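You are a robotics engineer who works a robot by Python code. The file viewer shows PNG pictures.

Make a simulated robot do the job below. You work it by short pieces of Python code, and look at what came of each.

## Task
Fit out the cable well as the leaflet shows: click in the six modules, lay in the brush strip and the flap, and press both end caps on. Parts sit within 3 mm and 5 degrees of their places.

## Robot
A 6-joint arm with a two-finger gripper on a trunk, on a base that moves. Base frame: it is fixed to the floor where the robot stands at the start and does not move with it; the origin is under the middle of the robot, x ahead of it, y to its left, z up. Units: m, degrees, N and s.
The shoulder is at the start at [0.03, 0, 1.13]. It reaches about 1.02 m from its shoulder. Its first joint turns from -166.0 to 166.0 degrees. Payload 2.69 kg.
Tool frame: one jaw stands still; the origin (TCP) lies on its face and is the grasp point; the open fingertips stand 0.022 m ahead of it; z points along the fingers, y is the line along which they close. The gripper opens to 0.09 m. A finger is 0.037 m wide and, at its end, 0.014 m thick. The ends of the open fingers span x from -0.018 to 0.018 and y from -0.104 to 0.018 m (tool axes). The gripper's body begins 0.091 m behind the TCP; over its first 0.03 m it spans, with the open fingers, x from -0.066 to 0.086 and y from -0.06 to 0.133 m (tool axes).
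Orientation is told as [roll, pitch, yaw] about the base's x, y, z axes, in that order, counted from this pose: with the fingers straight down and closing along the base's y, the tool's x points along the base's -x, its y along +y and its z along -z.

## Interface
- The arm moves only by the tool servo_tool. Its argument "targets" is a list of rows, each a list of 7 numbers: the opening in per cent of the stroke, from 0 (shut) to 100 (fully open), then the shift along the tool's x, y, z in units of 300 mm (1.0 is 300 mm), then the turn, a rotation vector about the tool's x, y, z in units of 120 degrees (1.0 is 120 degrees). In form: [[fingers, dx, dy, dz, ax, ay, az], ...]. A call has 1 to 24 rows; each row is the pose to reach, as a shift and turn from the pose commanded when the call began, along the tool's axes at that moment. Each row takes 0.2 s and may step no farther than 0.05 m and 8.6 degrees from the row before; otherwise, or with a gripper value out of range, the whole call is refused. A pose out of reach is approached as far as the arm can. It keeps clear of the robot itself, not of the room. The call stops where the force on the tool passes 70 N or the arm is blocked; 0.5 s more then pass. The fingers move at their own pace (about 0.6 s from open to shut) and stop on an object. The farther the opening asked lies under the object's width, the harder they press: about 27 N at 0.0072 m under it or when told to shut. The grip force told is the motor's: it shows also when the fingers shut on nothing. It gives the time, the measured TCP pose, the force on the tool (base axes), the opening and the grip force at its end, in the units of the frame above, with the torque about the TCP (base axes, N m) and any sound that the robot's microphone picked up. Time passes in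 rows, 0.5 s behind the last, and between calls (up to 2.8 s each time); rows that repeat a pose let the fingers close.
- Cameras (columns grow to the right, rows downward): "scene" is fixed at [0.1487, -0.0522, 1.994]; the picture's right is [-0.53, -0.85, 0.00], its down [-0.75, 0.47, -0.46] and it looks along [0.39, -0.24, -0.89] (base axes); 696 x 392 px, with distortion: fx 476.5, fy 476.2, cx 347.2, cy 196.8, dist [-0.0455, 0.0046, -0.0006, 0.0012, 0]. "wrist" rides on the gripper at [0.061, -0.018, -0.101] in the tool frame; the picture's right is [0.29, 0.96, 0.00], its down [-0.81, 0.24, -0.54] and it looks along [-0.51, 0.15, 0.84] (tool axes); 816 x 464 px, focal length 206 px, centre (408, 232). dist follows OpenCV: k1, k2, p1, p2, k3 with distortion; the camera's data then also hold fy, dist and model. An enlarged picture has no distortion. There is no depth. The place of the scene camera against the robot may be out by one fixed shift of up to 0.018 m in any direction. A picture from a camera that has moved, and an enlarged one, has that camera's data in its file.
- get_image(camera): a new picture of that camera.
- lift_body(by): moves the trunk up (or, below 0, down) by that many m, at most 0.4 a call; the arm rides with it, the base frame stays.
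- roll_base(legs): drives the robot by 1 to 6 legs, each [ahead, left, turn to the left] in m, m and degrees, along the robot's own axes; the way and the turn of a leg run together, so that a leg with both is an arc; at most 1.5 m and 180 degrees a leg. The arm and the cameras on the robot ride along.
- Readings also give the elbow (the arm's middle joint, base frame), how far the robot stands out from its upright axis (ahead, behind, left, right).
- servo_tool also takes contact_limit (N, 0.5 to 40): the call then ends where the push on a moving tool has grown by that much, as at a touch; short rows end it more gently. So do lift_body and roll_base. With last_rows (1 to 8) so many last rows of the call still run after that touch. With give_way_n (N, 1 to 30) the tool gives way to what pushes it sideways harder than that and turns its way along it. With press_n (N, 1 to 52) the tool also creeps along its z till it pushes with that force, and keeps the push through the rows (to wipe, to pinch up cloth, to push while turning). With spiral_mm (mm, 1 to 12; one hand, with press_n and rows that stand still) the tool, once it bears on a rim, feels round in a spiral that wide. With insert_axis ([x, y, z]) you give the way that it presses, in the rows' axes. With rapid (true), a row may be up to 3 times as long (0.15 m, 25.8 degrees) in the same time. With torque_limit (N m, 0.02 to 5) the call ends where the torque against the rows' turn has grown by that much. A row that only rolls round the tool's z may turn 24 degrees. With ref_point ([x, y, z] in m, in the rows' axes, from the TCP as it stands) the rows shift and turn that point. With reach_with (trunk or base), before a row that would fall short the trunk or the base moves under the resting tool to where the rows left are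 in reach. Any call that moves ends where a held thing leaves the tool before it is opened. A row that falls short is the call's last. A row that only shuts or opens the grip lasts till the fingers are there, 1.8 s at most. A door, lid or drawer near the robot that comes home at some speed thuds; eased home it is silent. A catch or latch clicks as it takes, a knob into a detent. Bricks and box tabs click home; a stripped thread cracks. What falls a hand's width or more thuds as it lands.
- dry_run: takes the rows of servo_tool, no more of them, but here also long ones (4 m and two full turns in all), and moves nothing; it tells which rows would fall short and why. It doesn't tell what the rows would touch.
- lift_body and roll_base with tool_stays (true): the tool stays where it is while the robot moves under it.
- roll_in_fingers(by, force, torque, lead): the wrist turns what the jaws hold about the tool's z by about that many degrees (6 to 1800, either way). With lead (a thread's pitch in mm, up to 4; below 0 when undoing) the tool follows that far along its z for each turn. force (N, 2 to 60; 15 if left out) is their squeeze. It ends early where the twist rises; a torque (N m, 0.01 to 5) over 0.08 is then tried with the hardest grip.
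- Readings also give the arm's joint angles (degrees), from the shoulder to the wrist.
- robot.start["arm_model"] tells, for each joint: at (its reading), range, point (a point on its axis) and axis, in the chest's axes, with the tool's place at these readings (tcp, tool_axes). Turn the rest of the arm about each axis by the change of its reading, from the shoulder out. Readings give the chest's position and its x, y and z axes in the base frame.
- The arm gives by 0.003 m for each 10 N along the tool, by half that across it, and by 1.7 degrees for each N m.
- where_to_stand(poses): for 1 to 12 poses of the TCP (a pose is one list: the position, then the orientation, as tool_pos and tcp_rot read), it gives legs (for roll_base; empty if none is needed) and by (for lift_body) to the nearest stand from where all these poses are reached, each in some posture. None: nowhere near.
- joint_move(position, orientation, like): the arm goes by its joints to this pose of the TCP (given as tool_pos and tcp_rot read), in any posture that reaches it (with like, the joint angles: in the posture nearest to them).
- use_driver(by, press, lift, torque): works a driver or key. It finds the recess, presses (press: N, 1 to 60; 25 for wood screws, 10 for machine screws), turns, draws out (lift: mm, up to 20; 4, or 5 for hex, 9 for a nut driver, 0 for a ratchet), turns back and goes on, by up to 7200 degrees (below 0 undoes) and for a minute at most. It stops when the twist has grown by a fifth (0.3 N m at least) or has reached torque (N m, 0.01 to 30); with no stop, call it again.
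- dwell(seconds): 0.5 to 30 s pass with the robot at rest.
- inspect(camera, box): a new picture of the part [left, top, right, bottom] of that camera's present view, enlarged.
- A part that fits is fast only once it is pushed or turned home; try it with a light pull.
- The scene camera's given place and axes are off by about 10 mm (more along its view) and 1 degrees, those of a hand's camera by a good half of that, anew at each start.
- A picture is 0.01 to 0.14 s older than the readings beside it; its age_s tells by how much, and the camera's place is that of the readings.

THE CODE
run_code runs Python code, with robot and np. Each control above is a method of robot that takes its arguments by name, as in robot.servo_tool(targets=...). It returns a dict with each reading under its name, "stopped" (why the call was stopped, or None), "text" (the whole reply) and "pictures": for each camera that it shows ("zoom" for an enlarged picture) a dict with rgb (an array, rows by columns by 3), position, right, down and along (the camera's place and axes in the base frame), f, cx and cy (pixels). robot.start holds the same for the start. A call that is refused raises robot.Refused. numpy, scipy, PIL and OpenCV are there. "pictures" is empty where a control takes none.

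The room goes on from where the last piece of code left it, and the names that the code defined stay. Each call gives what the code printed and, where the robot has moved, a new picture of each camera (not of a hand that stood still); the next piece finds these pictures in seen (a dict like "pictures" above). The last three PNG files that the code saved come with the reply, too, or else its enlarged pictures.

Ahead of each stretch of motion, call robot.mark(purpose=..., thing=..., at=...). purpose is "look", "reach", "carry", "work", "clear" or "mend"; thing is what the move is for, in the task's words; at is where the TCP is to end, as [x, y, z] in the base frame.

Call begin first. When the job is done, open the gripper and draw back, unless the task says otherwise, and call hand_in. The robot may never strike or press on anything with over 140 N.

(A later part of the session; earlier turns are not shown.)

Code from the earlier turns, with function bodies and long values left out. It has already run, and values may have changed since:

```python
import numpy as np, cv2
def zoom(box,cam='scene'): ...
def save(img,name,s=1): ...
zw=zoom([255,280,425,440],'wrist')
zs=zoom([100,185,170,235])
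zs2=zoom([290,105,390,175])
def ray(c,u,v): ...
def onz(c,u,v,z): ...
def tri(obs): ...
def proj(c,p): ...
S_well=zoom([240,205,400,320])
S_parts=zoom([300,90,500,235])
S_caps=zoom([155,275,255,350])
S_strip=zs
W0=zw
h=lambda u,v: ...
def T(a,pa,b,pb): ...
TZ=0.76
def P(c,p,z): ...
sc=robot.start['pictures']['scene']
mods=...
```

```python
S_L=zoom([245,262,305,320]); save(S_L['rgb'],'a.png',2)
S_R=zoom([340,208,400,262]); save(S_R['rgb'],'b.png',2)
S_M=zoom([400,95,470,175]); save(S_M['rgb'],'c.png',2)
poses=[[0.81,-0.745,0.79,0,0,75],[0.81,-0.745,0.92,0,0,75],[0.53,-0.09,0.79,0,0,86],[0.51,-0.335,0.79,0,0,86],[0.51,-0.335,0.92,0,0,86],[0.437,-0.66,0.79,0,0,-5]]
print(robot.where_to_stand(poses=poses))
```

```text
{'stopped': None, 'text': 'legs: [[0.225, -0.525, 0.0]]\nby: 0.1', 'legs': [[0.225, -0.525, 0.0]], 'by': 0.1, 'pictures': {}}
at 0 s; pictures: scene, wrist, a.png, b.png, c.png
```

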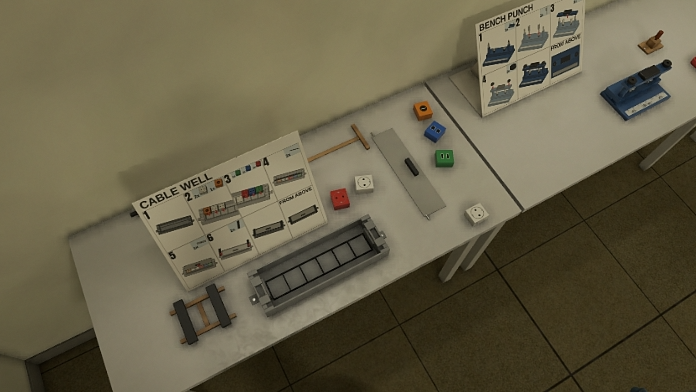

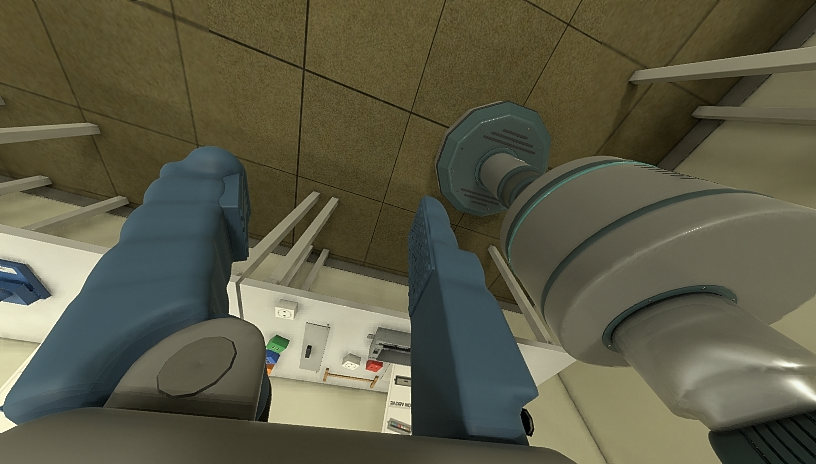

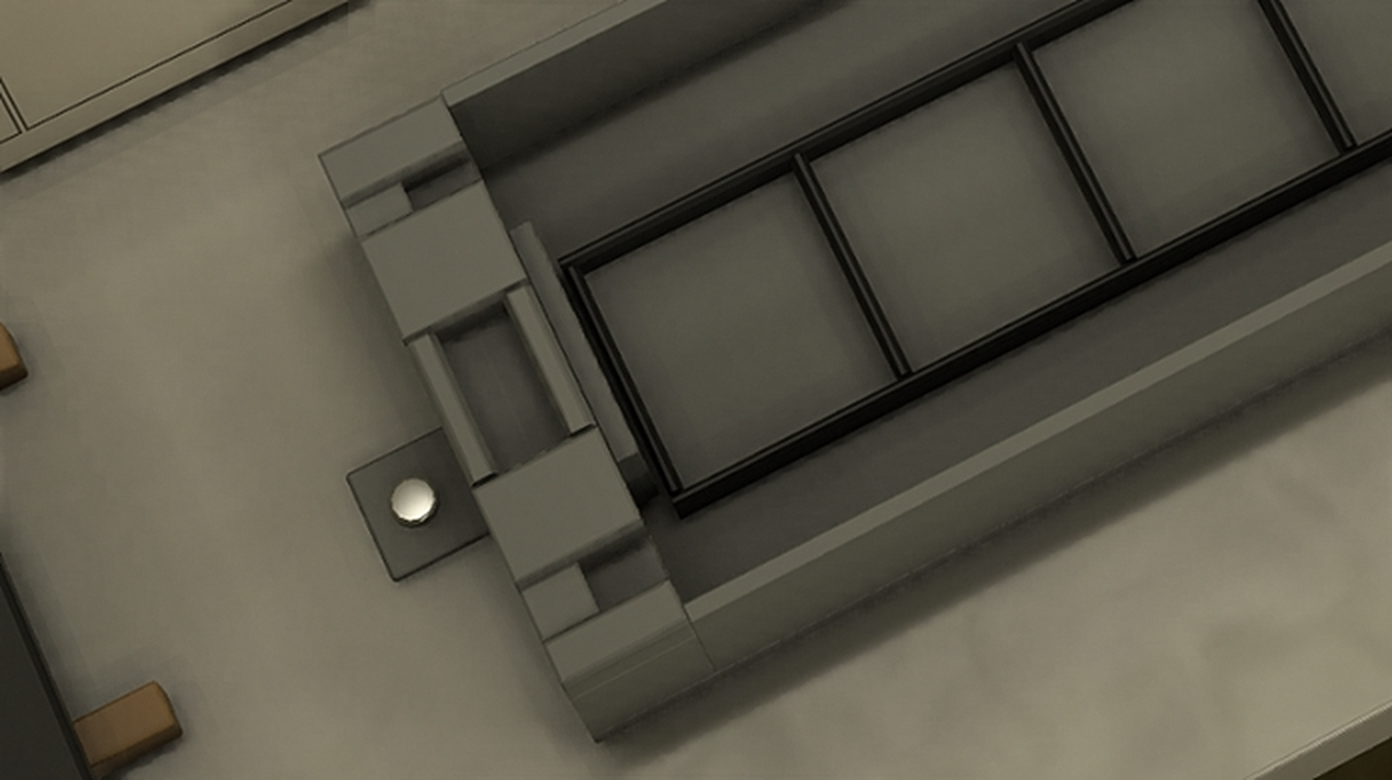

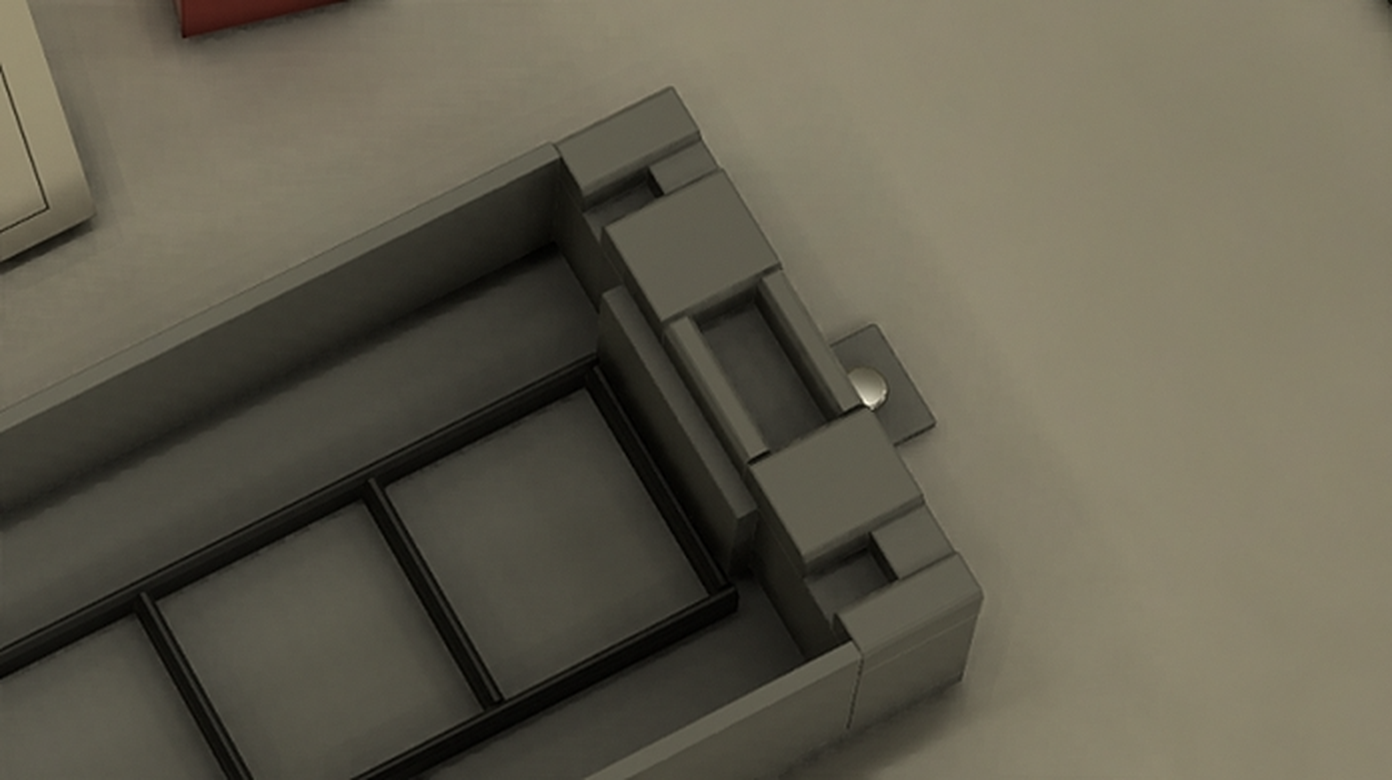

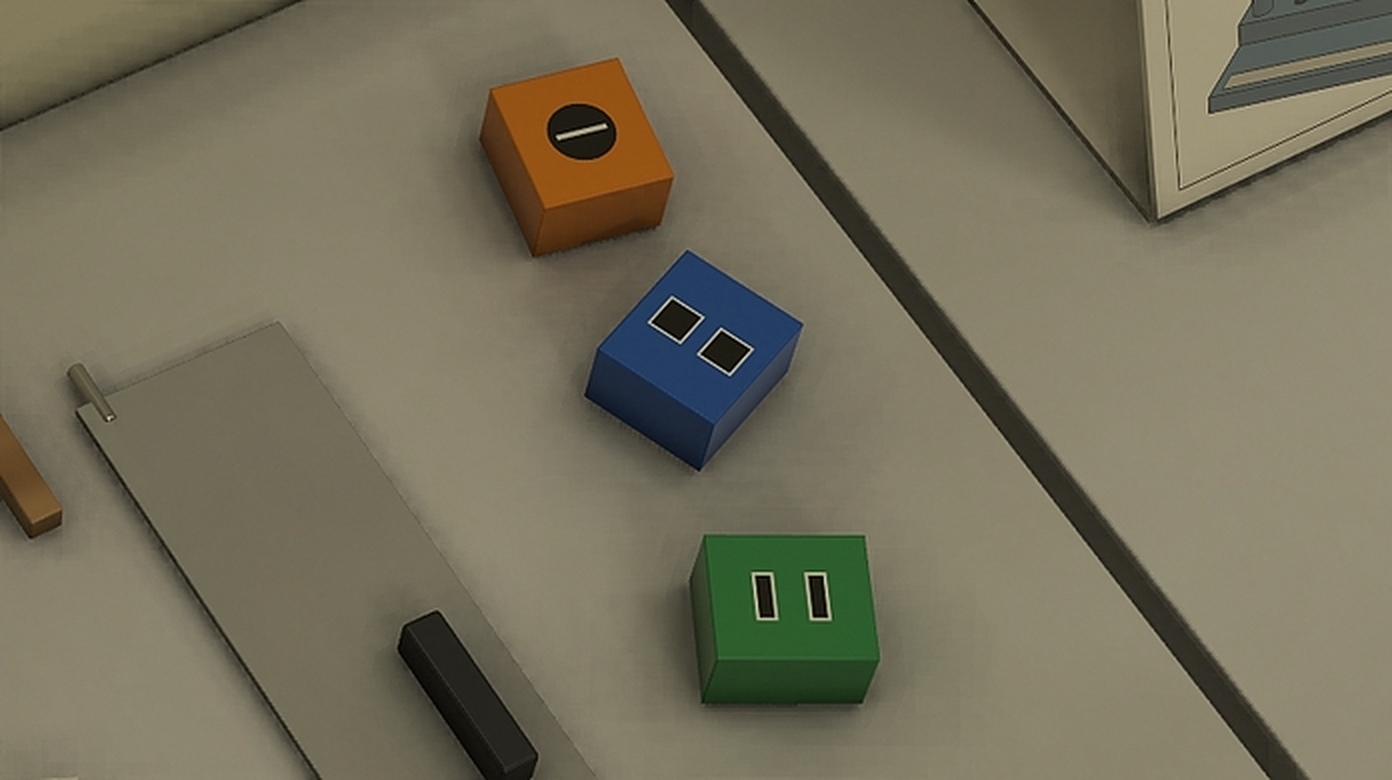

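```python
from scipy.spatial.transform import Rotation as Ro, Slerp
from scipy.optimize import least_squares
R0=np.diag([-1.,1,-1])
def Rm(rpy): return Ro.from_euler('xyz',rpy,degrees=True).as_matrix()@R0
def rpy(R): return Ro.from_matrix(R@R0).as_euler('xyz',degrees=True)
AM=robot.start['arm_model']
def fk(q,full=False):
    R=np.eye(3);t=np.zeros(3);pts=[]
    for i in range(7):
        a=np.array(AM['axis'][i]);p=np.array(AM['point'][i])
        pts.append(R@p+t)
        if np.linalg.norm(a)<.5: continue
        Ri=Ro.from_rotvec(a/np.linalg.norm(a)*np.radians(q[i]-AM['at'][i])).as_matrix()
        t=t+R@(p-Ri@p);R=R@Ri
    out=(R@np.array(AM['tcp'])+t,R@np.array(AM['tool_axes']).T)
    return (*out,pts) if full else out
def ik(p,R,base=(0,0,0),cz=1.129,q0=None):
    Rb=Ro.from_euler('z',base[2],degrees=True).as_matrix()
    pl=Rb.T@(np.array(p)-[base[0],base[1],cz]);Rl=Rb.T@R
    idx=[0,1,3,4,5,6]
    if q0 is None:
        az=np.degrees(np.arctan2(pl[1],pl[0]-.03));q0=[-az,30,0,90,0,55,np.clip((az-rpy(Rl)[2]+180)%360-180,-170,170)]
    def f(x):
        q=np.zeros(7);q[idx]=x;a,b=fk(q)
        return np.r_[(a-pl)*10,Ro.from_matrix(b@Rl.T).as_rotvec()]
    rg=np.array(AM['range'])[idx]
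    s=least_squares(f,np.clip(np.array(q0,float)[idx],rg[:,0]+.01,rg[:,1]-.01),bounds=(rg[:,0],rg[:,1]))
    q=np.zeros(7);q[idx]=s.x
    return q.round(1),round(float(np.linalg.norm(s.fun)),4)
poses=[[0.81,-0.745,0.79,0,0,75],[0.81,-0.745,0.90,0,0,75],[0.53,-0.09,0.79,0,0,86],[0.51,-0.335,0.79,0,0,86],[0.51,-0.335,0.92,0,0,86],[0.437,-0.66,0.79,0,0,-5],[0.437,-0.66,0.9,0,0,-5]]
for base in [(0.13,-0.42,0),(0.15,-0.45,0),(0.12,-0.5,0)]:
    print(base)
    for p in poses: print('  ',p,ik(p[:3],Rm(p[3:]),base))
```

```text
(0.13, -0.42, 0)
   [0.81, -0.745, 0.79, 0, 0, 75] (array([  26.7,   72.8,    0. ,   52.5,    0.1,   54.7, -101.8]), 0.0)
   [0.81, -0.745, 0.9, 0, 0, 75] (array([  26.7,   62.9,    0. ,   55.3,    0.1,   61.9, -101.8]), 0.0)
   [0.53, -0.09, 0.79, 0, 0, 86] (array([-41.6,  48.7,   0. , 111.6,   0.3,  19.6, -44.7]), 0.0)
   [0.51, -0.335, 0.79, 0, 0, 86] (array([-13.3,  42.8,   0. , 134.8,   2.9,   2.4, -75.5]), 0.0)
   [0.51, -0.335, 0.92, 0, 0, 86] (array([-13.3,  21.6,   0. , 137. ,   0.3,  21.4, -73. ]), 0.0)
   [0.437, -0.66, 0.79, 0, 0, -5] (array([ 41.2,  43.1,   0. , 133.5,   1.6,   3.5, -37.7]), 0.0)
   [0.437, -0.66, 0.9, 0, 0, -5] (array([ 41.2,  25.4,   0. , 135.8,   0.3,  18.9, -36.5]), 0.0)
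(0.15, -0.45, 0)
   [0.81, -0.745, 0.79, 0, 0, 75] (array([  25.2,   67.7,    0. ,   63.9,    0.2,   48.4, -100.3]), 0.0)
   [0.81, -0.745, 0.9, 0, 0, 75] (array([  25.3,   57.6,    0. ,   66.3,    0.1,   56.2, -100.3]), 0.0)
   [0.53, -0.09, 0.79, 0, 0, 86] (array([-45.7,  49.1,   0. , 110.4,   0.2,  20.4, -40.6]), 0.0)
   [0.51, -0.335, 0.79, 0, 0, 86] (array([-18.9,  42.5,   0. , 136.6,   7.6,   0.9, -74.7]), 0.0)
   [0.51, -0.335, 0.92, 0, 0, 86] (array([-18.9,  20.7,   0. , 138.8,   0.3,  20.5, -67.4]), 0.0)
   [0.437, -0.66, 0.79, 0, 0, -5] (array([ 39.5,  42.4,   0. , 139. ,  -4.4,  -1.3, -30.1]), 0.0)
   [0.437, -0.66, 0.9, 0, 0, -5] (array([ 39.6,  23. ,   0. , 141.5,   0.4,  15.6, -34.9]), 0.0)
(0.12, -0.5, 0)
   [0.81, -0.745, 0.79, 0, 0, 75] (array([ 20.5,  69. ,   0. ,  61.1,   0.2,  50. , -95.6]), 0.0)
   [0.81, -0.745, 0.9, 0, 0, 75] (array([ 20.5,  58.9,   0. ,  63.6,   0.1,  57.5, -95.6]), 0.0)
   [0.53, -0.09, 0.79, 0, 0, 86] (array([-47. ,  53.1,   0. ,  99.2,   0.2,  27.7, -39.1]), 0.0)
   [0.51, -0.335, 0.79, 0, 0, 86] (array([-24.4,  43.8,   0. , 129.1,   0.9,   7.1, -62.5]), 0.0)
   [0.51, -0.335, 0.92, 0, 0, 86] (array([-24.3,  24.4,   0. , 131.1,   0.3,  24.5, -61.9]), 0.0)
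   [0.437, -0.66, 0.79, 0, 0, -5] (array([ 29.5,  42.3,   0. , 139.6,  -3.5,  -1.8, -20.9]), 0.0)
   [0.437, -0.66, 0.9, 0, 0, -5] (array([ 29.5,  22.7,   0. , 142. ,   0.4,  15.3, -24.9]), 0.0)
at 0 s; pictures: none, as the robot has not moved
```

```python
for base,cz in [((0.11,-0.45,0),1.0),((0.11,-0.45,0),1.03),((0.11,-0.40,0),1.0)]:
    print(base,cz)
    for p in poses: print('  ',p,ik(p[:3],Rm(p[3:]),base,cz))
```

```text
(0.11, -0.45, 0) 1.0
   [0.81, -0.745, 0.79, 0, 0, 75] (array([ 23.9,  62.5,   0. ,  53. ,   0.1,  64.5, -99. ]), 0.0)
   [0.81, -0.745, 0.9, 0, 0, 75] (array([ 24. ,  56.6,   0. ,  47.6,   0.1,  75.8, -99. ]), 0.0)
   [0.53, -0.09, 0.79, 0, 0, 86] (array([-42.5,  36.3,   0. , 106.7,   0.1,  36.9, -43.6]), 0.0)
   [0.51, -0.335, 0.79, 0, 0, 86] (array([-16.9,  23.9,   0. , 132.5,   0.3,  23.6, -69.3]), 0.0)
   [0.51, -0.335, 0.92, 0, 0, 86] (array([-16.9,   8. ,   0. , 127.4,   0.2,  44.6, -69.2]), 0.0)
   [0.437, -0.66, 0.79, 0, 0, -5] (array([ 35.6,  22.3,   0. , 136.1,   0.3,  21.7, -30.8]), 0.0)
   [0.437, -0.66, 0.9, 0, 0, -5] (array([ 35.6,   7.6,   0. , 132.1,   0.2,  40.4, -30.7]), 0.0)
(0.11, -0.45, 0) 1.03
   [0.81, -0.745, 0.79, 0, 0, 75] (array([ 23.9,  64.7,   0. ,  53.2,   0.1,  62.1, -99. ]), 0.0)
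   [0.81, -0.745, 0.9, 0, 0, 75] (array([ 23.9,  57.8,   0. ,  49.9,   0.1,  72.4, -99. ]), 0.0)
   [0.53, -0.09, 0.79, 0, 0, 86] (array([-42.5,  39.5,   0. , 106.8,   0.2,  33.6, -43.6]), 0.0)
   [0.51, -0.335, 0.79, 0, 0, 86] (array([-16.9,  28.3,   0. , 132.7,   0.4,  19. , -69.4]), 0.0)
   [0.51, -0.335, 0.92, 0, 0, 86] (array([-16.9,  11.1,   0. , 129.2,   0.2,  39.7, -69.2]), 0.0)
   [0.437, -0.66, 0.79, 0, 0, -5] (array([ 35.6,  26.9,   0. , 136.3,   0.4,  16.9, -30.9]), 0.0)
   [0.437, -0.66, 0.9, 0, 0, -5] (array([ 35.6,  11.2,   0. , 133.7,   0.2,  35.2, -30.7]), 0.0)
(0.11, -0.4, 0) 1.0
   [0.81, -0.745, 0.79, 0, 0, 75] (array([  27.4,   67.4,    0. ,   42.9,    0.1,   69.8, -102.4]), 0.0)
   [0.81, -0.745, 0.9, 0, 0, 75] (array([  27.4,   62.7,    0. ,   35.6,    0.1,   81.8, -102.4]), 0.0)
   [0.53, -0.09, 0.79, 0, 0, 86] (array([-38.3,  33.3,   0. , 112.9,   0.2,  33.7, -47.9]), 0.0)
   [0.51, -0.335, 0.79, 0, 0, 86] (array([ -9.6,  23. ,   0. , 134.4,   0.3,  22.6, -76.7]), 0.0)
   [0.51, -0.335, 0.92, 0, 0, 86] (array([ -9.6,   6.6,   0. , 129.2,   0.2,  44.2, -76.5]), 0.0)
   [0.437, -0.66, 0.79, 0, 0, -5] (array([ 41.5,  24.8,   0. , 130.9,   0.2,  24.4, -36.7]), 0.0)
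   [0.437, -0.66, 0.9, 0, 0, -5] (array([ 41.5,  11.2,   0. , 127.1,   0.1,  41.8, -36.6]), 0.0)
at 0 s; pictures: none, as the robot has not moved
```

```python
w0=robot.start['pictures']['wrist']
for p in [(98,130),(48,182),(128,202),(633,77),(697,113),(316,195),(335,200),(492,248)]: print(p,onz(w0,*p,0))
print('other leaflet',onz(sc,482,117,TZ),onz(sc,583,71,TZ),onz(sc,450,76,TZ),onz(sc,475,3,1.03))
```

```text
(98, 130) [ 0.4292 -1.9245  0.    ]
(48, 182) [ 0.8319 -2.3288  0.    ]
(128, 202) [ 0.8443 -1.9404  0.    ]
(633, 77) [-0.5175  0.4712  0.    ]
(697, 113) [-0.497  0.886  0.   ]
(316, 195) [ 0.4688 -0.8531  0.    ]
(335, 200) [ 0.4685 -0.7417  0.    ]
(492, 248) [0.5169 0.3421 0.    ]
other leaflet [ 0.6998 -0.9057  0.76  ] [ 0.6675 -1.3269  0.76  ] [ 0.8891 -0.9233  0.76  ] [ 0.908  -0.9658  1.03  ]
at 0 s; pictures: none, as the robot has not moved
```

```python
from scipy.interpolate import CubicSpline, PchipInterpolator
ST={'r':robot.start,'g':100.}
def upd(r,show=True):
    ST['r']=r
    if show: print('t',r['time_s'],'pos',r['tool_pos'],'rot',r['tcp_rot'],'F',r['wrist_force'],'T',r['torque'],'w',r['grip_width'],'gf',r['gripper_force'],'stop',r['stopped'],{k:v for k,v in r.items() if 'sound' in k or 'hear' in k or 'mic' in k})
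    return r
def cur(): return np.array(ST['r']['tool_pos'],float),Rm(ST['r']['tcp_rot'])
def G(w): return float(np.clip(w/0.09*100,0,100))
def plan(wps,g=None,v=0.04,w=7.0,gspan=(0,1),ramp=2.5,nmin=2):
    p0,Rc=cur()
    Ps=[p0]+[np.array(a,float) for a,b in wps]; Rs=[Rc]+[(Rm(b) if np.ndim(b)==1 else b) for a,b in wps]
    d=[max(np.linalg.norm(Ps[i+1]-Ps[i])/v,np.degrees(Ro.from_matrix(Rs[i+1]@Rs[i].T).magnitude())/w,1e-3) for i in range(len(wps))]
    s=np.r_[0,np.cumsum(d)];L=s[-1]
    ps=PchipInterpolator(s,np.array(Ps)) if len(Ps)>2 else (lambda t:Ps[0]+(Ps[1]-Ps[0])*t/L)
    sl=Slerp(s,Ro.from_matrix(np.array(Rs)))
    n=max(nmin,int(np.ceil(L+min(ramp,L))))
    g0=ST['g'];g=g0 if g is None else g
    while True:
        k=np.arange(n)+.5; vel=np.minimum(1,np.minimum(k,n-k)/max(ramp,.5)); u=np.cumsum(vel)/vel.sum()
        out=[(np.array(ps(min(t*L,L))),sl(min(t*L,L)).as_matrix(),g0+(g-g0)*np.clip((t-gspan[0])/(gspan[1]-gspan[0]),0,1)) for t in u]
        pp=[p0]+[o[0] for o in out];rr=[Rc]+[o[1] for o in out]
        if all(np.linalg.norm(pp[i+1]-pp[i])<0.049 and np.degrees(Ro.from_matrix(rr[i+1]@rr[i].T).magnitude())<8.4 for i in range(n)): return out
        n+=1
def torows(path,p0,Rc):
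    return [[float(g),*map(float,Rc.T@(p-p0)/0.3),*map(float,np.degrees(Ro.from_matrix(Rc.T@R).as_rotvec())/120)] for p,R,g in path]
def run(path,**kw):
    p0,Rc=cur()
    while path:
        ch,path=path[:24],path[24:]
        r=robot.servo_tool(targets=torows(ch,p0,Rc),**kw);ST['g']=ch[-1][2];upd(r)
        if r['stopped']: print(r['text']);break
        p0,Rc=ch[-1][0],ch[-1][1]
    return r
def go(wps,g=None,v=0.04,w=7.0,gspan=(0,1),ramp=2.5,nmin=2,**kw): return run(plan(wps,g,v,w,gspan,ramp,nmin),**kw)
robot.mark(purpose='reach',thing='orange module',at=[0.786,-0.741,0.797])
r=upd(robot.roll_base(legs=[[0.11,-0.45,0]]));print(r['text'])
V={}
V['a']=r['pictures']
r=upd(robot.lift_body(by=-0.10))
r=go([([0.30,-0.78,0.94],[0,0,12]),([0.53,-0.69,0.92],[0,0,32])],g=G(0.066));print(r['text'])
V['b']=r['pictures']
```

```text
t 3.1 pos [0.029, -0.8939, 1.0484] rot [0.1, 0.1, -0.4] F [-0.1, -0.9, 0.7] T [0.01, 0.02, -0.05] w 0.0901 gf 0.0 stop None {}
time_s: 3.1
tool_pos: [0.029, -0.8939, 1.0484]
tcp_rot: [0.1, 0.1, -0.4]
wrist_force: [-0.1, -0.9, 0.7]
torque: [0.01, 0.02, -0.05]
grip_width: 0.0901
gripper_force: 0.0
joint angles: [103.5, 16.4, 0.0, 115.5, 0.0, 48.1, -103.5]
elbow: [0.1028, -0.5944, 1.5111]
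trunk travel left (down, up): [-0.199, 0.341]
robot x, y, heading: [0.1086, -0.4454, -0.3]
stands out: [0.27, 0.27, 0.27, 0.554]
chest position: [0.1096, -0.4495, 1.1298]
chest axes: [[1.0, -0.0069, 0.0001], [0.0069, 1.0, 0.0023], [-0.0001, -0.0023, 1.0]]
t 4.8 pos [0.0293, -0.8922, 0.9484] rot [0.1, 0.1, -0.4] F [0.6, -0.1, -0.6] T [0.03, 0.02, -0.04] w 0.0901 gf 0.0 stop None {}
t 9.3 pos [0.5296, -0.6888, 0.9203] rot [-0.1, 0.0, 31.9] F [-0.7, 0.3, 0.0] T [-0.03, 0.03, -0.01] w 0.0659 gf 0.1 stop None {}
time_s: 9.3
tool_pos: [0.5296, -0.6888, 0.9203]
tcp_rot: [-0.1, 0.0, 31.9]
wrist_force: [-0.7, 0.3, 0.0]
torque: [-0.03, 0.03, -0.01]
grip_width: 0.0659
gripper_force: 0.1
joint angles: [31.5, 18.8, 0.0, 117.0, 0.0, 44.0, -63.9]
elbow: [0.2804, -0.5369, 1.403]
joints allow a turn about the tool's z of: [230.0, -100.0]
trunk travel left (down, up): [-0.099, 0.441]
robot x, y, heading: [0.1086, -0.4452, -0.3]
stands out: [0.485, 0.27, 0.27, 0.32]
chest position: [0.1107, -0.4475, 1.0296]
chest axes: [[1.0, -0.0069, -0.0022], [0.0069, 1.0, 0.0011], [0.0022, -0.0011, 1.0]]
at 9 s; pictures: scene, wrist
```

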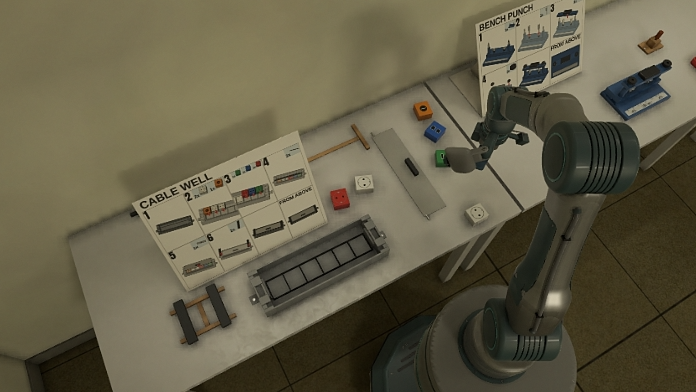

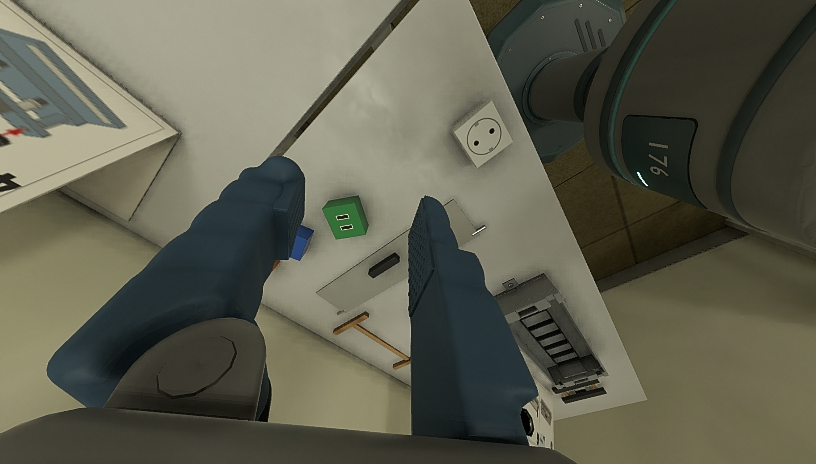

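```python
z=zoom([430,80,580,190]); save(z['rgb'],'a.png',2)
DB={}
DB['b_green']=zoom([280,180,400,270],'wrist'); DB['b_white']=zoom([430,85,540,185],'wrist'); DB['b_flap']=zoom([300,185,500,350],'wrist')
DB['b_full']=robot.get_image(camera='wrist')['pictures']['wrist']
save(np.vstack([DB['b_green']['rgb'],DB['b_white']['rgb']]),'b.png')
print(DB['b_green']['f'])
```

```text
1060.2
at 9 s; pictures: a.png, b.png
```

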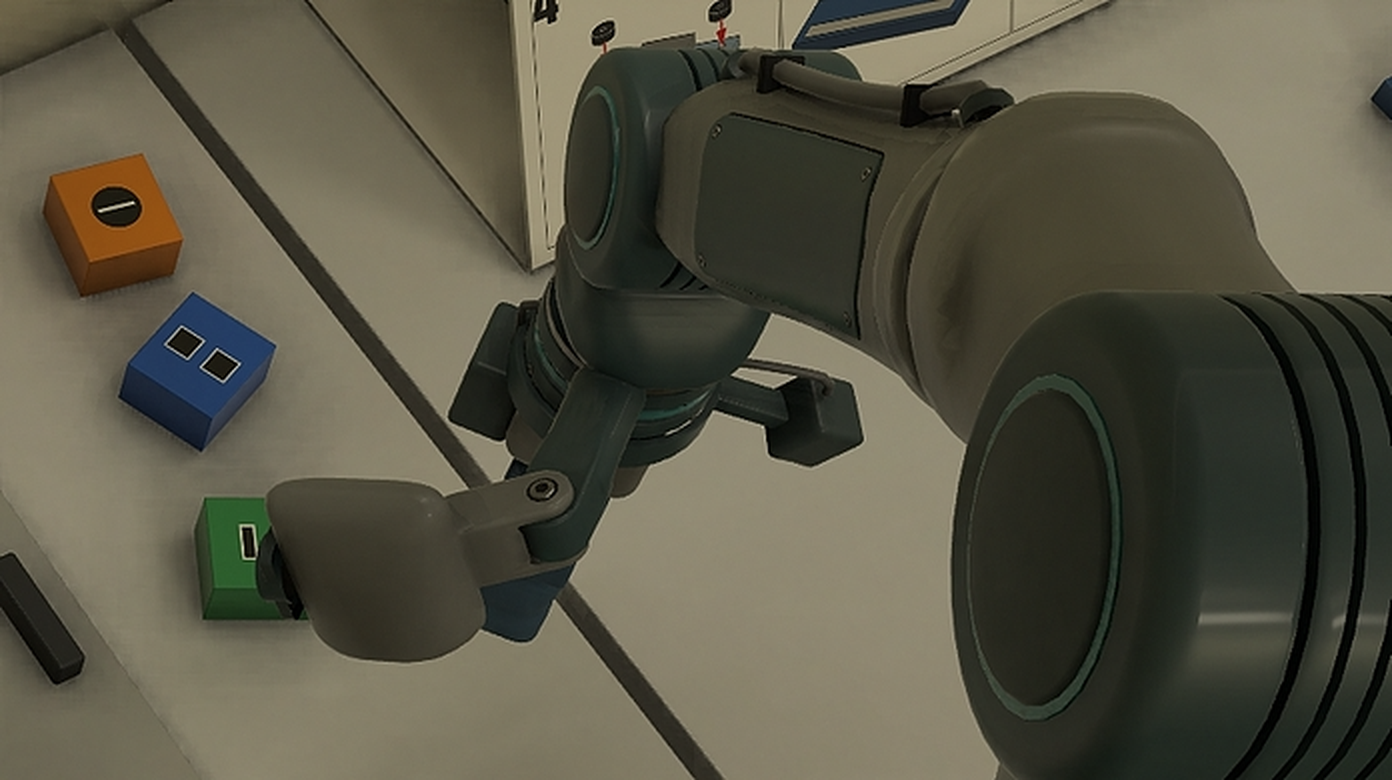

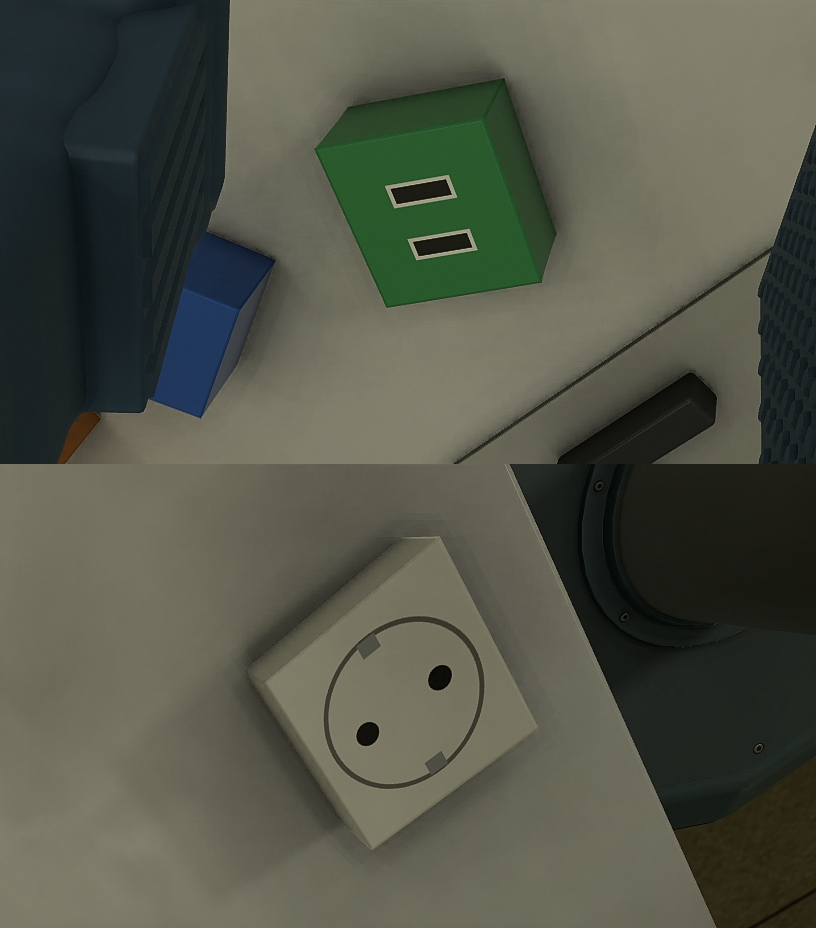

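```python
r=go([([0.783,-0.735,0.865],[0,0,74.5])])
DB['c_full']=r['pictures']['wrist']
def zat(p,half=0.05,cam='wrist',full=None):
    c=full or robot.get_image(camera=cam)['pictures'][cam]
    u,v=proj(c,p);d=(np.array(p)-c['position'])@c['along'];s=max(half*c['f']/d,39 if cam=='wrist' else 33)
    H,W=c['rgb'].shape[:2]
    return zoom([int(max(0,u-s)),int(max(0,v-s)),int(min(W,u+s)),int(min(H,v+s))],cam)
DB['c_orange']=zat([0.81,-0.742,0.78],0.045); DB['c_blue']=zat([0.727,-0.726,0.78],0.045); DB['c_green']=zat([0.632,-0.69,0.78],0.045);DB['c_white']=zat([0.436,-0.655,0.78],0.045)
save(np.vstack([np.hstack([DB['c_orange']['rgb'],DB['c_blue']['rgb']]),np.hstack([DB['c_green']['rgb'],DB['c_white']['rgb']])]),'a.png')
```

```text
t 11.7 pos [0.782, -0.7357, 0.8666] rot [0.3, -0.1, 74.5] F [-1.8, -0.4, 0.6] T [0.0, 0.01, -0.02] w 0.0659 gf 0.1 stop None {}
Traceback (most recent call last):
  File "code14", line 2, in <module>
    DB['c_full']=r['pictures']['wrist']
                 ~~~~~~~~~~~~~^^^^^^^^^
KeyError: 'wrist'
at 12 s; pictures: scene, wrist
```

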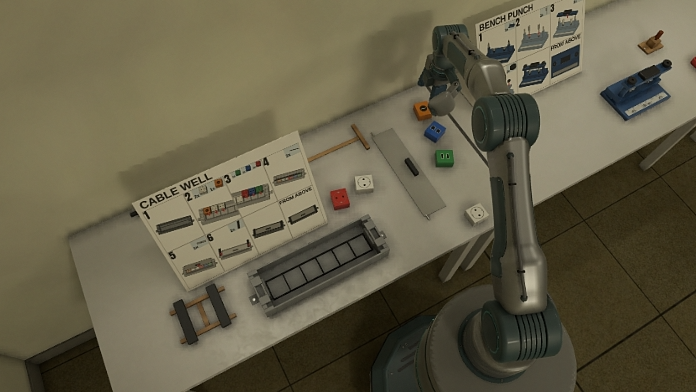

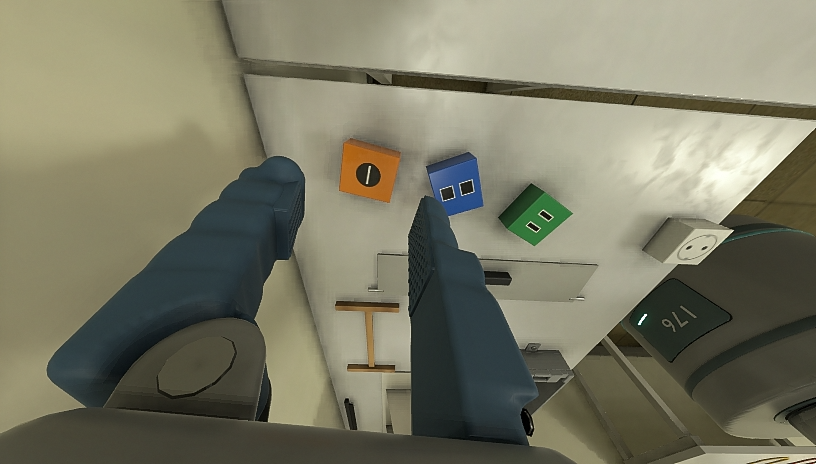

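```python
def img(cam='wrist'): return robot.get_image(camera=cam)['pictures'][cam]
DB['c_full']=img()
def zat(p,half=0.05,cam='wrist',full=None):
    c=full or img(cam)
    u,v=proj(c,p);d=(np.array(p)-c['position'])@c['along'];s=max(half*c['f']/d,39 if cam=='wrist' else 33)
    H,W=c['rgb'].shape[:2]
    return zoom([int(max(0,u-s)),int(max(0,v-s)),int(min(W,u+s)),int(min(H,v+s))],cam)
F=DB['c_full']
DB['c_orange']=zat([0.81,-0.742,0.78],0.045,full=F); DB['c_blue']=zat([0.727,-0.726,0.78],0.045,full=F); DB['c_green']=zat([0.632,-0.69,0.78],0.045,full=F);DB['c_white']=zat([0.436,-0.655,0.78],0.045,full=F)
save(np.vstack([np.hstack([DB['c_orange']['rgb'],DB['c_blue']['rgb']]),np.hstack([DB['c_green']['rgb'],DB['c_white']['rgb']])]),'a.png')
DB['c_strip']=zoom([325,360,425,440],'wrist'); save(DB['c_strip']['rgb'],'b.png',2)
```

```text
at 12 s; pictures: a.png, b.png
```

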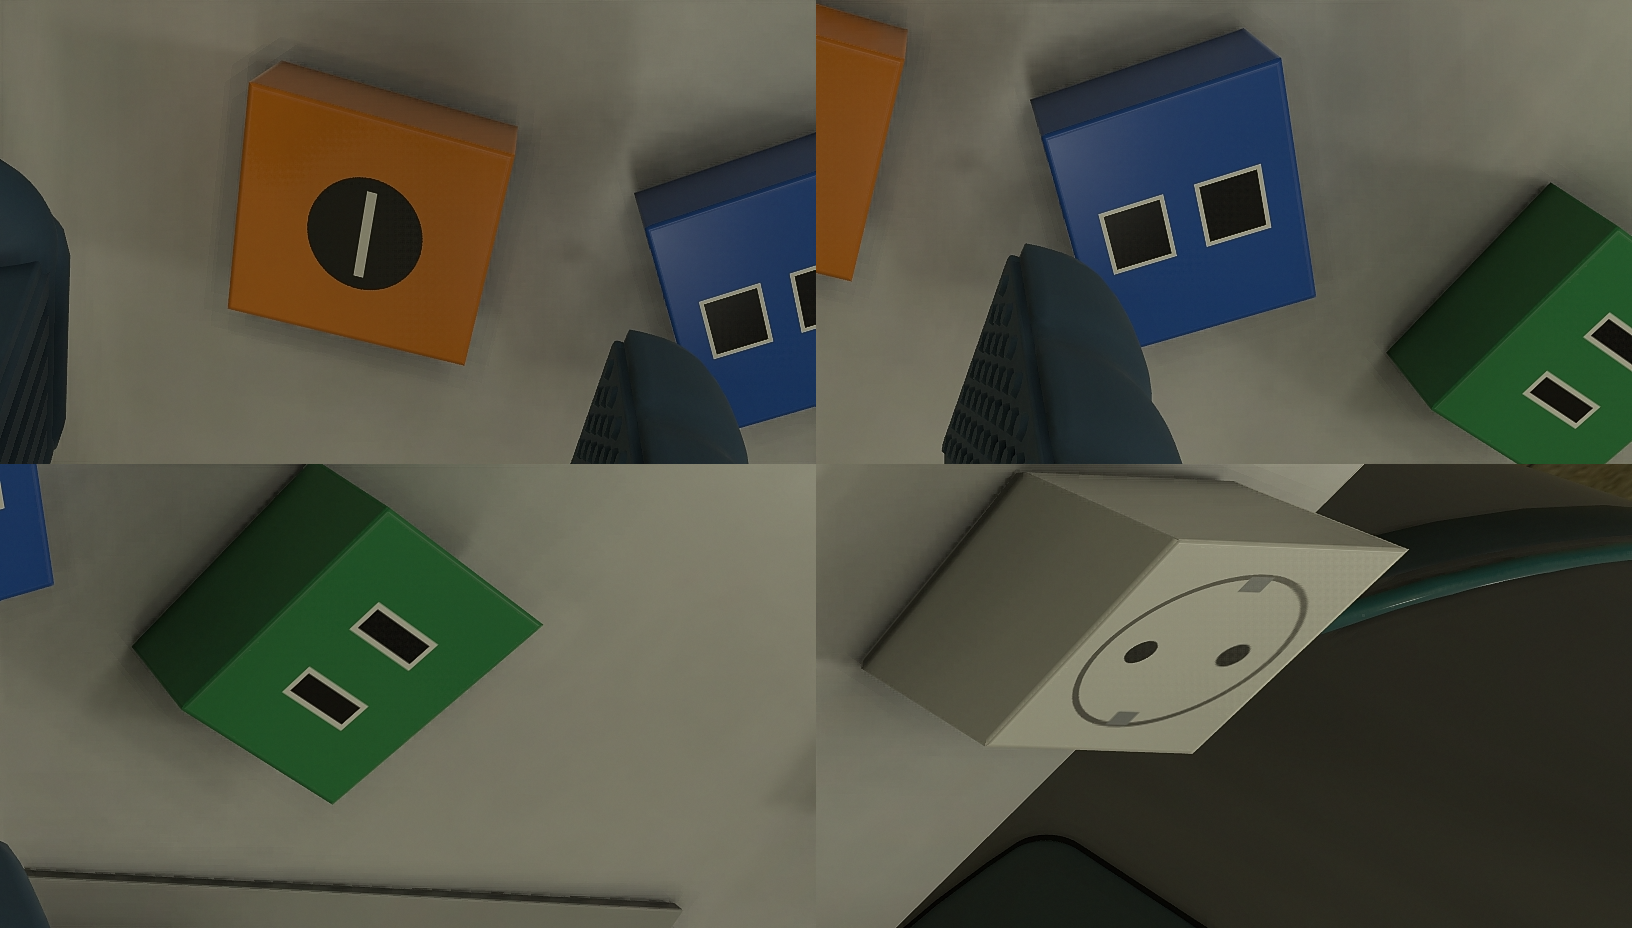

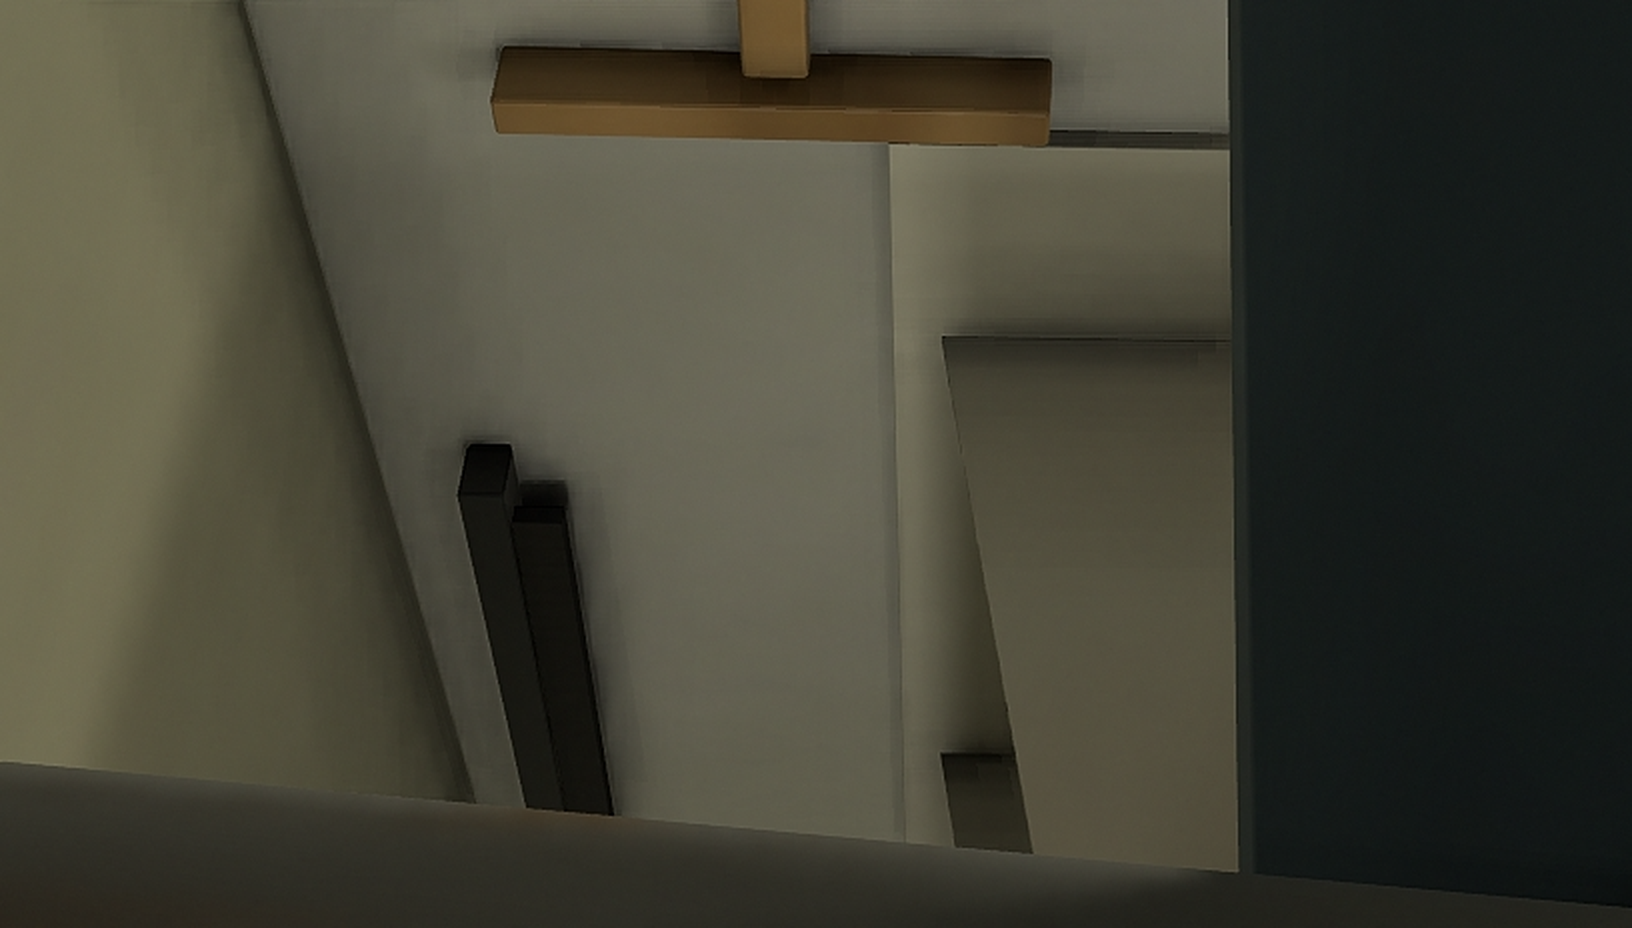

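```python
def Rcam(c): 
    M=np.array([c['right'],c['down'],c['along']]).T
    U,_,Vt=np.linalg.svd(M);return U@Vt
def corr(c,d):
    R=Rcam(c);c2=dict(c);R2=R@Ro.from_rotvec(d[3:6]).as_matrix()
    c2['position']=np.array(c['position'])+R@d[:3];c2['right'],c2['down'],c2['along']=R2.T;return c2
def Rz(a): return Ro.from_euler('z',a,degrees=True).as_matrix()
def modpts(x,y,a,tz,dims):
    # a: direction of the long (50 mm) side
    L,Wd,H=dims
    loc=np.array([[sx*L/2,sy*Wd/2,zz] for zz in (H,0) for sx,sy in ((1,1),(1,-1),(-1,-1),(-1,1))])
    return loc@Rz(a).T+[x,y,tz]
MP={'orange':[0.8104,-0.742,-15.5],'blue':[0.7267,-0.726,105.7],'green':[0.632,-0.69,58.7],'white1':[0.436,-0.655,84.7],'white2':[0.686,-0.44,64],'red':[0.682,-0.355,-17]}
OBS=[]  # cam, kind, module, top?, u, v
def add(c,kind,m,top,bot,off=(0,0)):
    for p in top: OBS.append([c,kind,m,1,p[0]-off[0],p[1]-off[1]])
    for p in bot: OBS.append([c,kind,m,0,p[0]-off[0],p[1]-off[1]])
add(DB['b_green'],'w','green',[(316,149),(484,119),(542,282),(387,307)],[(349,106),(504,79),(556,235)])
add(DB['b_green'],'w','blue',[(202,417),(237,310)],[(275,261)])
add(DB['b_white'],'w','white1',[(267,683),(440,537),(538,728),(372,849)],[(249,671),(403,537)],(0,464))
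add(DB['c_orange'],'w','orange',[(250,83),(515,155),(465,365),(228,308)],[(282,61),(517,127)])
add(DB['c_blue'],'w','blue',[(1042,139),(1281,58),(1316,296)],[(1030,99),(1244,29)],(816,0))
add(DB['c_green'],'w','green',[(388,508),(543,625),(332,804),(183,709)],[(132,646)],(0,464))
add(DB['c_white'],'w','white1',[(1178,540),(1409,549),(1193,753),(986,745)],[(1023,472),(1233,481),(861,666)],(816,464))
add(W0,'w','white1',[h(*p) for p in [(441,156),(551,175),(546,231),(442,214)]],[h(*p) for p in [(470,112),(573,130)]])
add(W0,'w','white2',[h(*p) for p in [(824,499),(864,469),(931,490),(891,522)]],[h(*p) for p in [(874,425),(937,449)]])
add(W0,'w','red',[h(*p) for p in [(965,517),(1025,535)]],[])
for k,v in mods.items(): add(S_parts,'s',k,[h(*p) for p in v],[])
names=list(MP)
# corner association
for o in OBS:
    pts=modpts(*MP[o[2]],0.76,(0.05,0.045,0.03));ids=range(0,4) if o[3] else range(4,8)
    q=onz(o[0],o[4],o[5],0.79 if o[3] else 0.76)
    o.append(min(ids,key=lambda i:np.linalg.norm(pts[i]-q)))
def res(x,verbose=False):
    dw,ds,tz,dims=x[:6],x[6:12],x[12],x[13:16];out=[]
    for c,kind,m,top,u,v,i in OBS:
        k=names.index(m);p=modpts(*x[16+3*k:19+3*k],tz,dims)[i]
        cc=corr(c,dw if kind=='w' else ds);e=(proj(cc,p)-[u,v])
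        dep=(p-cc['position'])@cc['along'];sig=np.hypot(1.0,0.0004*c['f']/dep+ (0.001*c['f'] if c is W0 else 0))
        out+=list(e/sig)
        if verbose: print(kind,m,i,e.round(1),round(sig,1))
    out+=list(dw[:3]/0.004)+list(dw[3:]/0.008)+list(ds[:3]/0.012)+list(ds[3:]/0.015)
    return np.array(out)
x0=np.r_[np.zeros(12),0.76,0.05,0.045,0.03,np.ravel([MP[n] for n in names])]
s=least_squares(res,x0,loss='soft_l1',x_scale='jac');x=s.x
sd=np.sqrt(np.diag(np.linalg.inv(s.jac.T@s.jac)))
print('cost',s.cost,len(s.fun));print('dw',x[:6],sd[:6]);print('ds',x[6:12]);print('tz,dims',x[12:16],sd[12:16])
for k,n in enumerate(names):print(n,x[16+3*k:19+3*k],sd[16+3*k:19+3*k])
print(np.abs(s.fun).max(), np.sort(np.abs(s.fun))[-8:])
p,R=cur();print('cam shift in tool',R.T@Rcam(F)@x[:3], 'nominal',R.T@(F['position']-p))
```

```text
cost 522.5242706818757 166
dw [-0.0039  0.0003 -0.0009 -0.0013 -0.0016  0.0079] [0.0007 0.0027 0.0036 0.0015 0.0013 0.0019]
ds [-0.0147 -0.003   0.0171 -0.0028  0.0049 -0.0151]
tz,dims [0.7534 0.0492 0.0443 0.0264] [0.0042 0.0003 0.0003 0.0004]
orange [  0.8224  -0.7416 -14.2957] [0.0008 0.0018 0.3513]
blue [  0.7389  -0.7274 109.0373] [0.0008 0.0017 0.3791]
green [ 0.6467 -0.694  58.6643] [0.001  0.0015 0.3585]
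white1 [ 0.4509 -0.661  87.821 ] [0.0017 0.0014 0.3335]
white2 [ 0.6958 -0.4408 65.299 ] [0.0017 0.0011 0.9746]
red [  0.6908  -0.3569 -16.4722] [0.0021 0.0012 1.1533]
91.65644483547086 [ 4.1354 41.0182 46.2843 60.9009 65.3107 90.4469 90.7347 91.6564]
cam shift in tool [-0.0009 -0.0038 -0.0009] nominal [ 0.0608 -0.019  -0.0995]
at 12 s; pictures: none, as the robot has not moved
```

```python
def reassoc(x):
    for o in OBS:
        k=names.index(o[2]);pts=modpts(*x[16+3*k:19+3*k],x[12],x[13:16]);cc=corr(o[0],x[:6] if o[1]=='w' else x[6:12])
        ids=range(0,4) if o[3] else range(4,8)
        o[6]=min(ids,key=lambda i:np.linalg.norm(proj(cc,pts[i])-o[4:6]))
for it in range(3):
    reassoc(x);s=least_squares(res,x,loss='soft_l1',x_scale='jac');x=s.x
sd=np.sqrt(np.diag(np.linalg.inv(s.jac.T@s.jac)))
print('cost',s.cost,len(s.fun));print('dw',x[:6],sd[:6]);print('ds',x[6:12]);print('tz,dims',x[12:16],sd[12:16])
for k,n in enumerate(names):print(n,x[16+3*k:19+3*k],sd[16+3*k:19+3*k])
print(np.sort(np.abs(s.fun))[-8:])
print('cam shift in tool',R.T@Rcam(F)@x[:3])
for k in ['c_full','c_orange','c_strip']: print(DB[k]['position'],DB[k]['along'])
print(seen['wrist']['position'], img()['position'])
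print(R.T@Rcam(F), Rm(robot.start['tcp_rot']).T@Rcam(w0))
```

```text
cost 20.68830260544054 166
dw [-0.0044 -0.0032 -0.0036  0.001  -0.0007  0.0093] [0.0007 0.0036 0.0049 0.0014 0.0009 0.0012]
ds [-0.0074  0.005   0.0077  0.0016  0.0008 -0.015 ]
tz,dims [0.7504 0.0499 0.0449 0.0265] [0.0059 0.0003 0.0003 0.0003]
orange [  0.8232  -0.7455 -14.3486] [0.0007 0.0017 0.3316]
blue [  0.7384  -0.7312 109.0118] [0.0006 0.0016 0.3614]
green [ 0.6452 -0.6974 58.7123] [0.0008 0.0014 0.2745]
white1 [ 0.4472 -0.6636 87.8378] [0.0015 0.0013 0.2456]
white2 [ 0.6943 -0.4424 65.3676] [0.0017 0.0011 0.9558]
red [  0.6892  -0.3578 -16.6055] [0.0021 0.0012 1.1133]
[1.1585 1.1767 1.2046 1.2313 1.4558 1.7689 2.0027 2.1014]
cam shift in tool [ 0.0032 -0.0055 -0.0013]
[ 0.7845 -0.7997  0.9659] [-0.0155  0.538  -0.8428]
[ 0.7845 -0.7997  0.9659] [-0.0155  0.538  -0.8428]
[ 0.7845 -0.7997  0.9659] [-0.0155  0.538  -0.8428]
[ 0.7845 -0.7997  0.9659] [ 0.7845 -0.7997  0.9659]
[[ 0.287  -0.8091 -0.5128]
 [ 0.9579  0.2421  0.1543]
 [-0.0007 -0.5355  0.8445]] [[ 0.2874 -0.81   -0.5112]
 [ 0.9578  0.2438  0.1521]
 [ 0.0014 -0.5333  0.8459]]
at 12 s; pictures: none, as the robot has not moved
```

```python
X=x.copy();DW=x[:6].copy();DS=x[6:12].copy();TZ=x[12]
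MPf={n:x[16+3*k:19+3*k].copy() for k,n in enumerate(names)}
RTC=Ro.from_matrix([Rm(robot.start['tcp_rot']).T@Rcam(w0),R.T@Rcam(F)]).mean().as_matrix();TTC=np.array([0.0612,-0.0183,-0.1008])
def toolof(c):
    Rt=Rcam(c)@RTC.T;return np.array(c['position'])-Rt@TTC,Rt
def sync():
    c=img();p,R=toolof(c);ST['r']=dict(ST['r']);ST['r']['tool_pos']=p;ST['r']['tcp_rot']=rpy(R);return c
sync();print(cur()[0],rpy(cur()[1]))
def ytool(yaw): return np.array([-np.sin(np.radians(yaw)),np.cos(np.radians(yaw)),0])
m=MPf['orange'];yaw=m[2]+90
pg=np.array([m[0],m[1],TZ+0.035])+ytool(yaw)*0.027
robot.mark(purpose='reach',thing='orange module',at=list(pg))
r=go([(pg+[0,0,0.035],[0,0,yaw]),(pg,[0,0,yaw])],v=0.018,ramp=2)
DB['d_full']=sync();print(cur()[0],rpy(cur()[1]),pg)
DB['d_orange']=zat([m[0],m[1],0.77],0.045,full=DB['d_full']);DB['d_blue']=zat([*MPf['blue'][:2],0.77],0.04,full=DB['d_full'])
save(np.hstack([DB['d_orange']['rgb'],DB['d_blue']['rgb']]),'a.png')
```

```text
[ 0.7827 -0.7354  0.8654] [ 0.3796 -0.1532 74.4891]
t 13.6 pos [0.7969, -0.7391, 0.7864] rot [-0.1, -0.1, 75.5] F [-0.6, -1.1, -0.3] T [-0.02, 0.02, -0.02] w 0.0659 gf 0.1 stop None {}
[ 0.7975 -0.7378  0.7861] [-0.1625 -0.1163 75.4912] [ 0.7971 -0.7389  0.7854]
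at 14 s; pictures: scene, wrist, a.png
```

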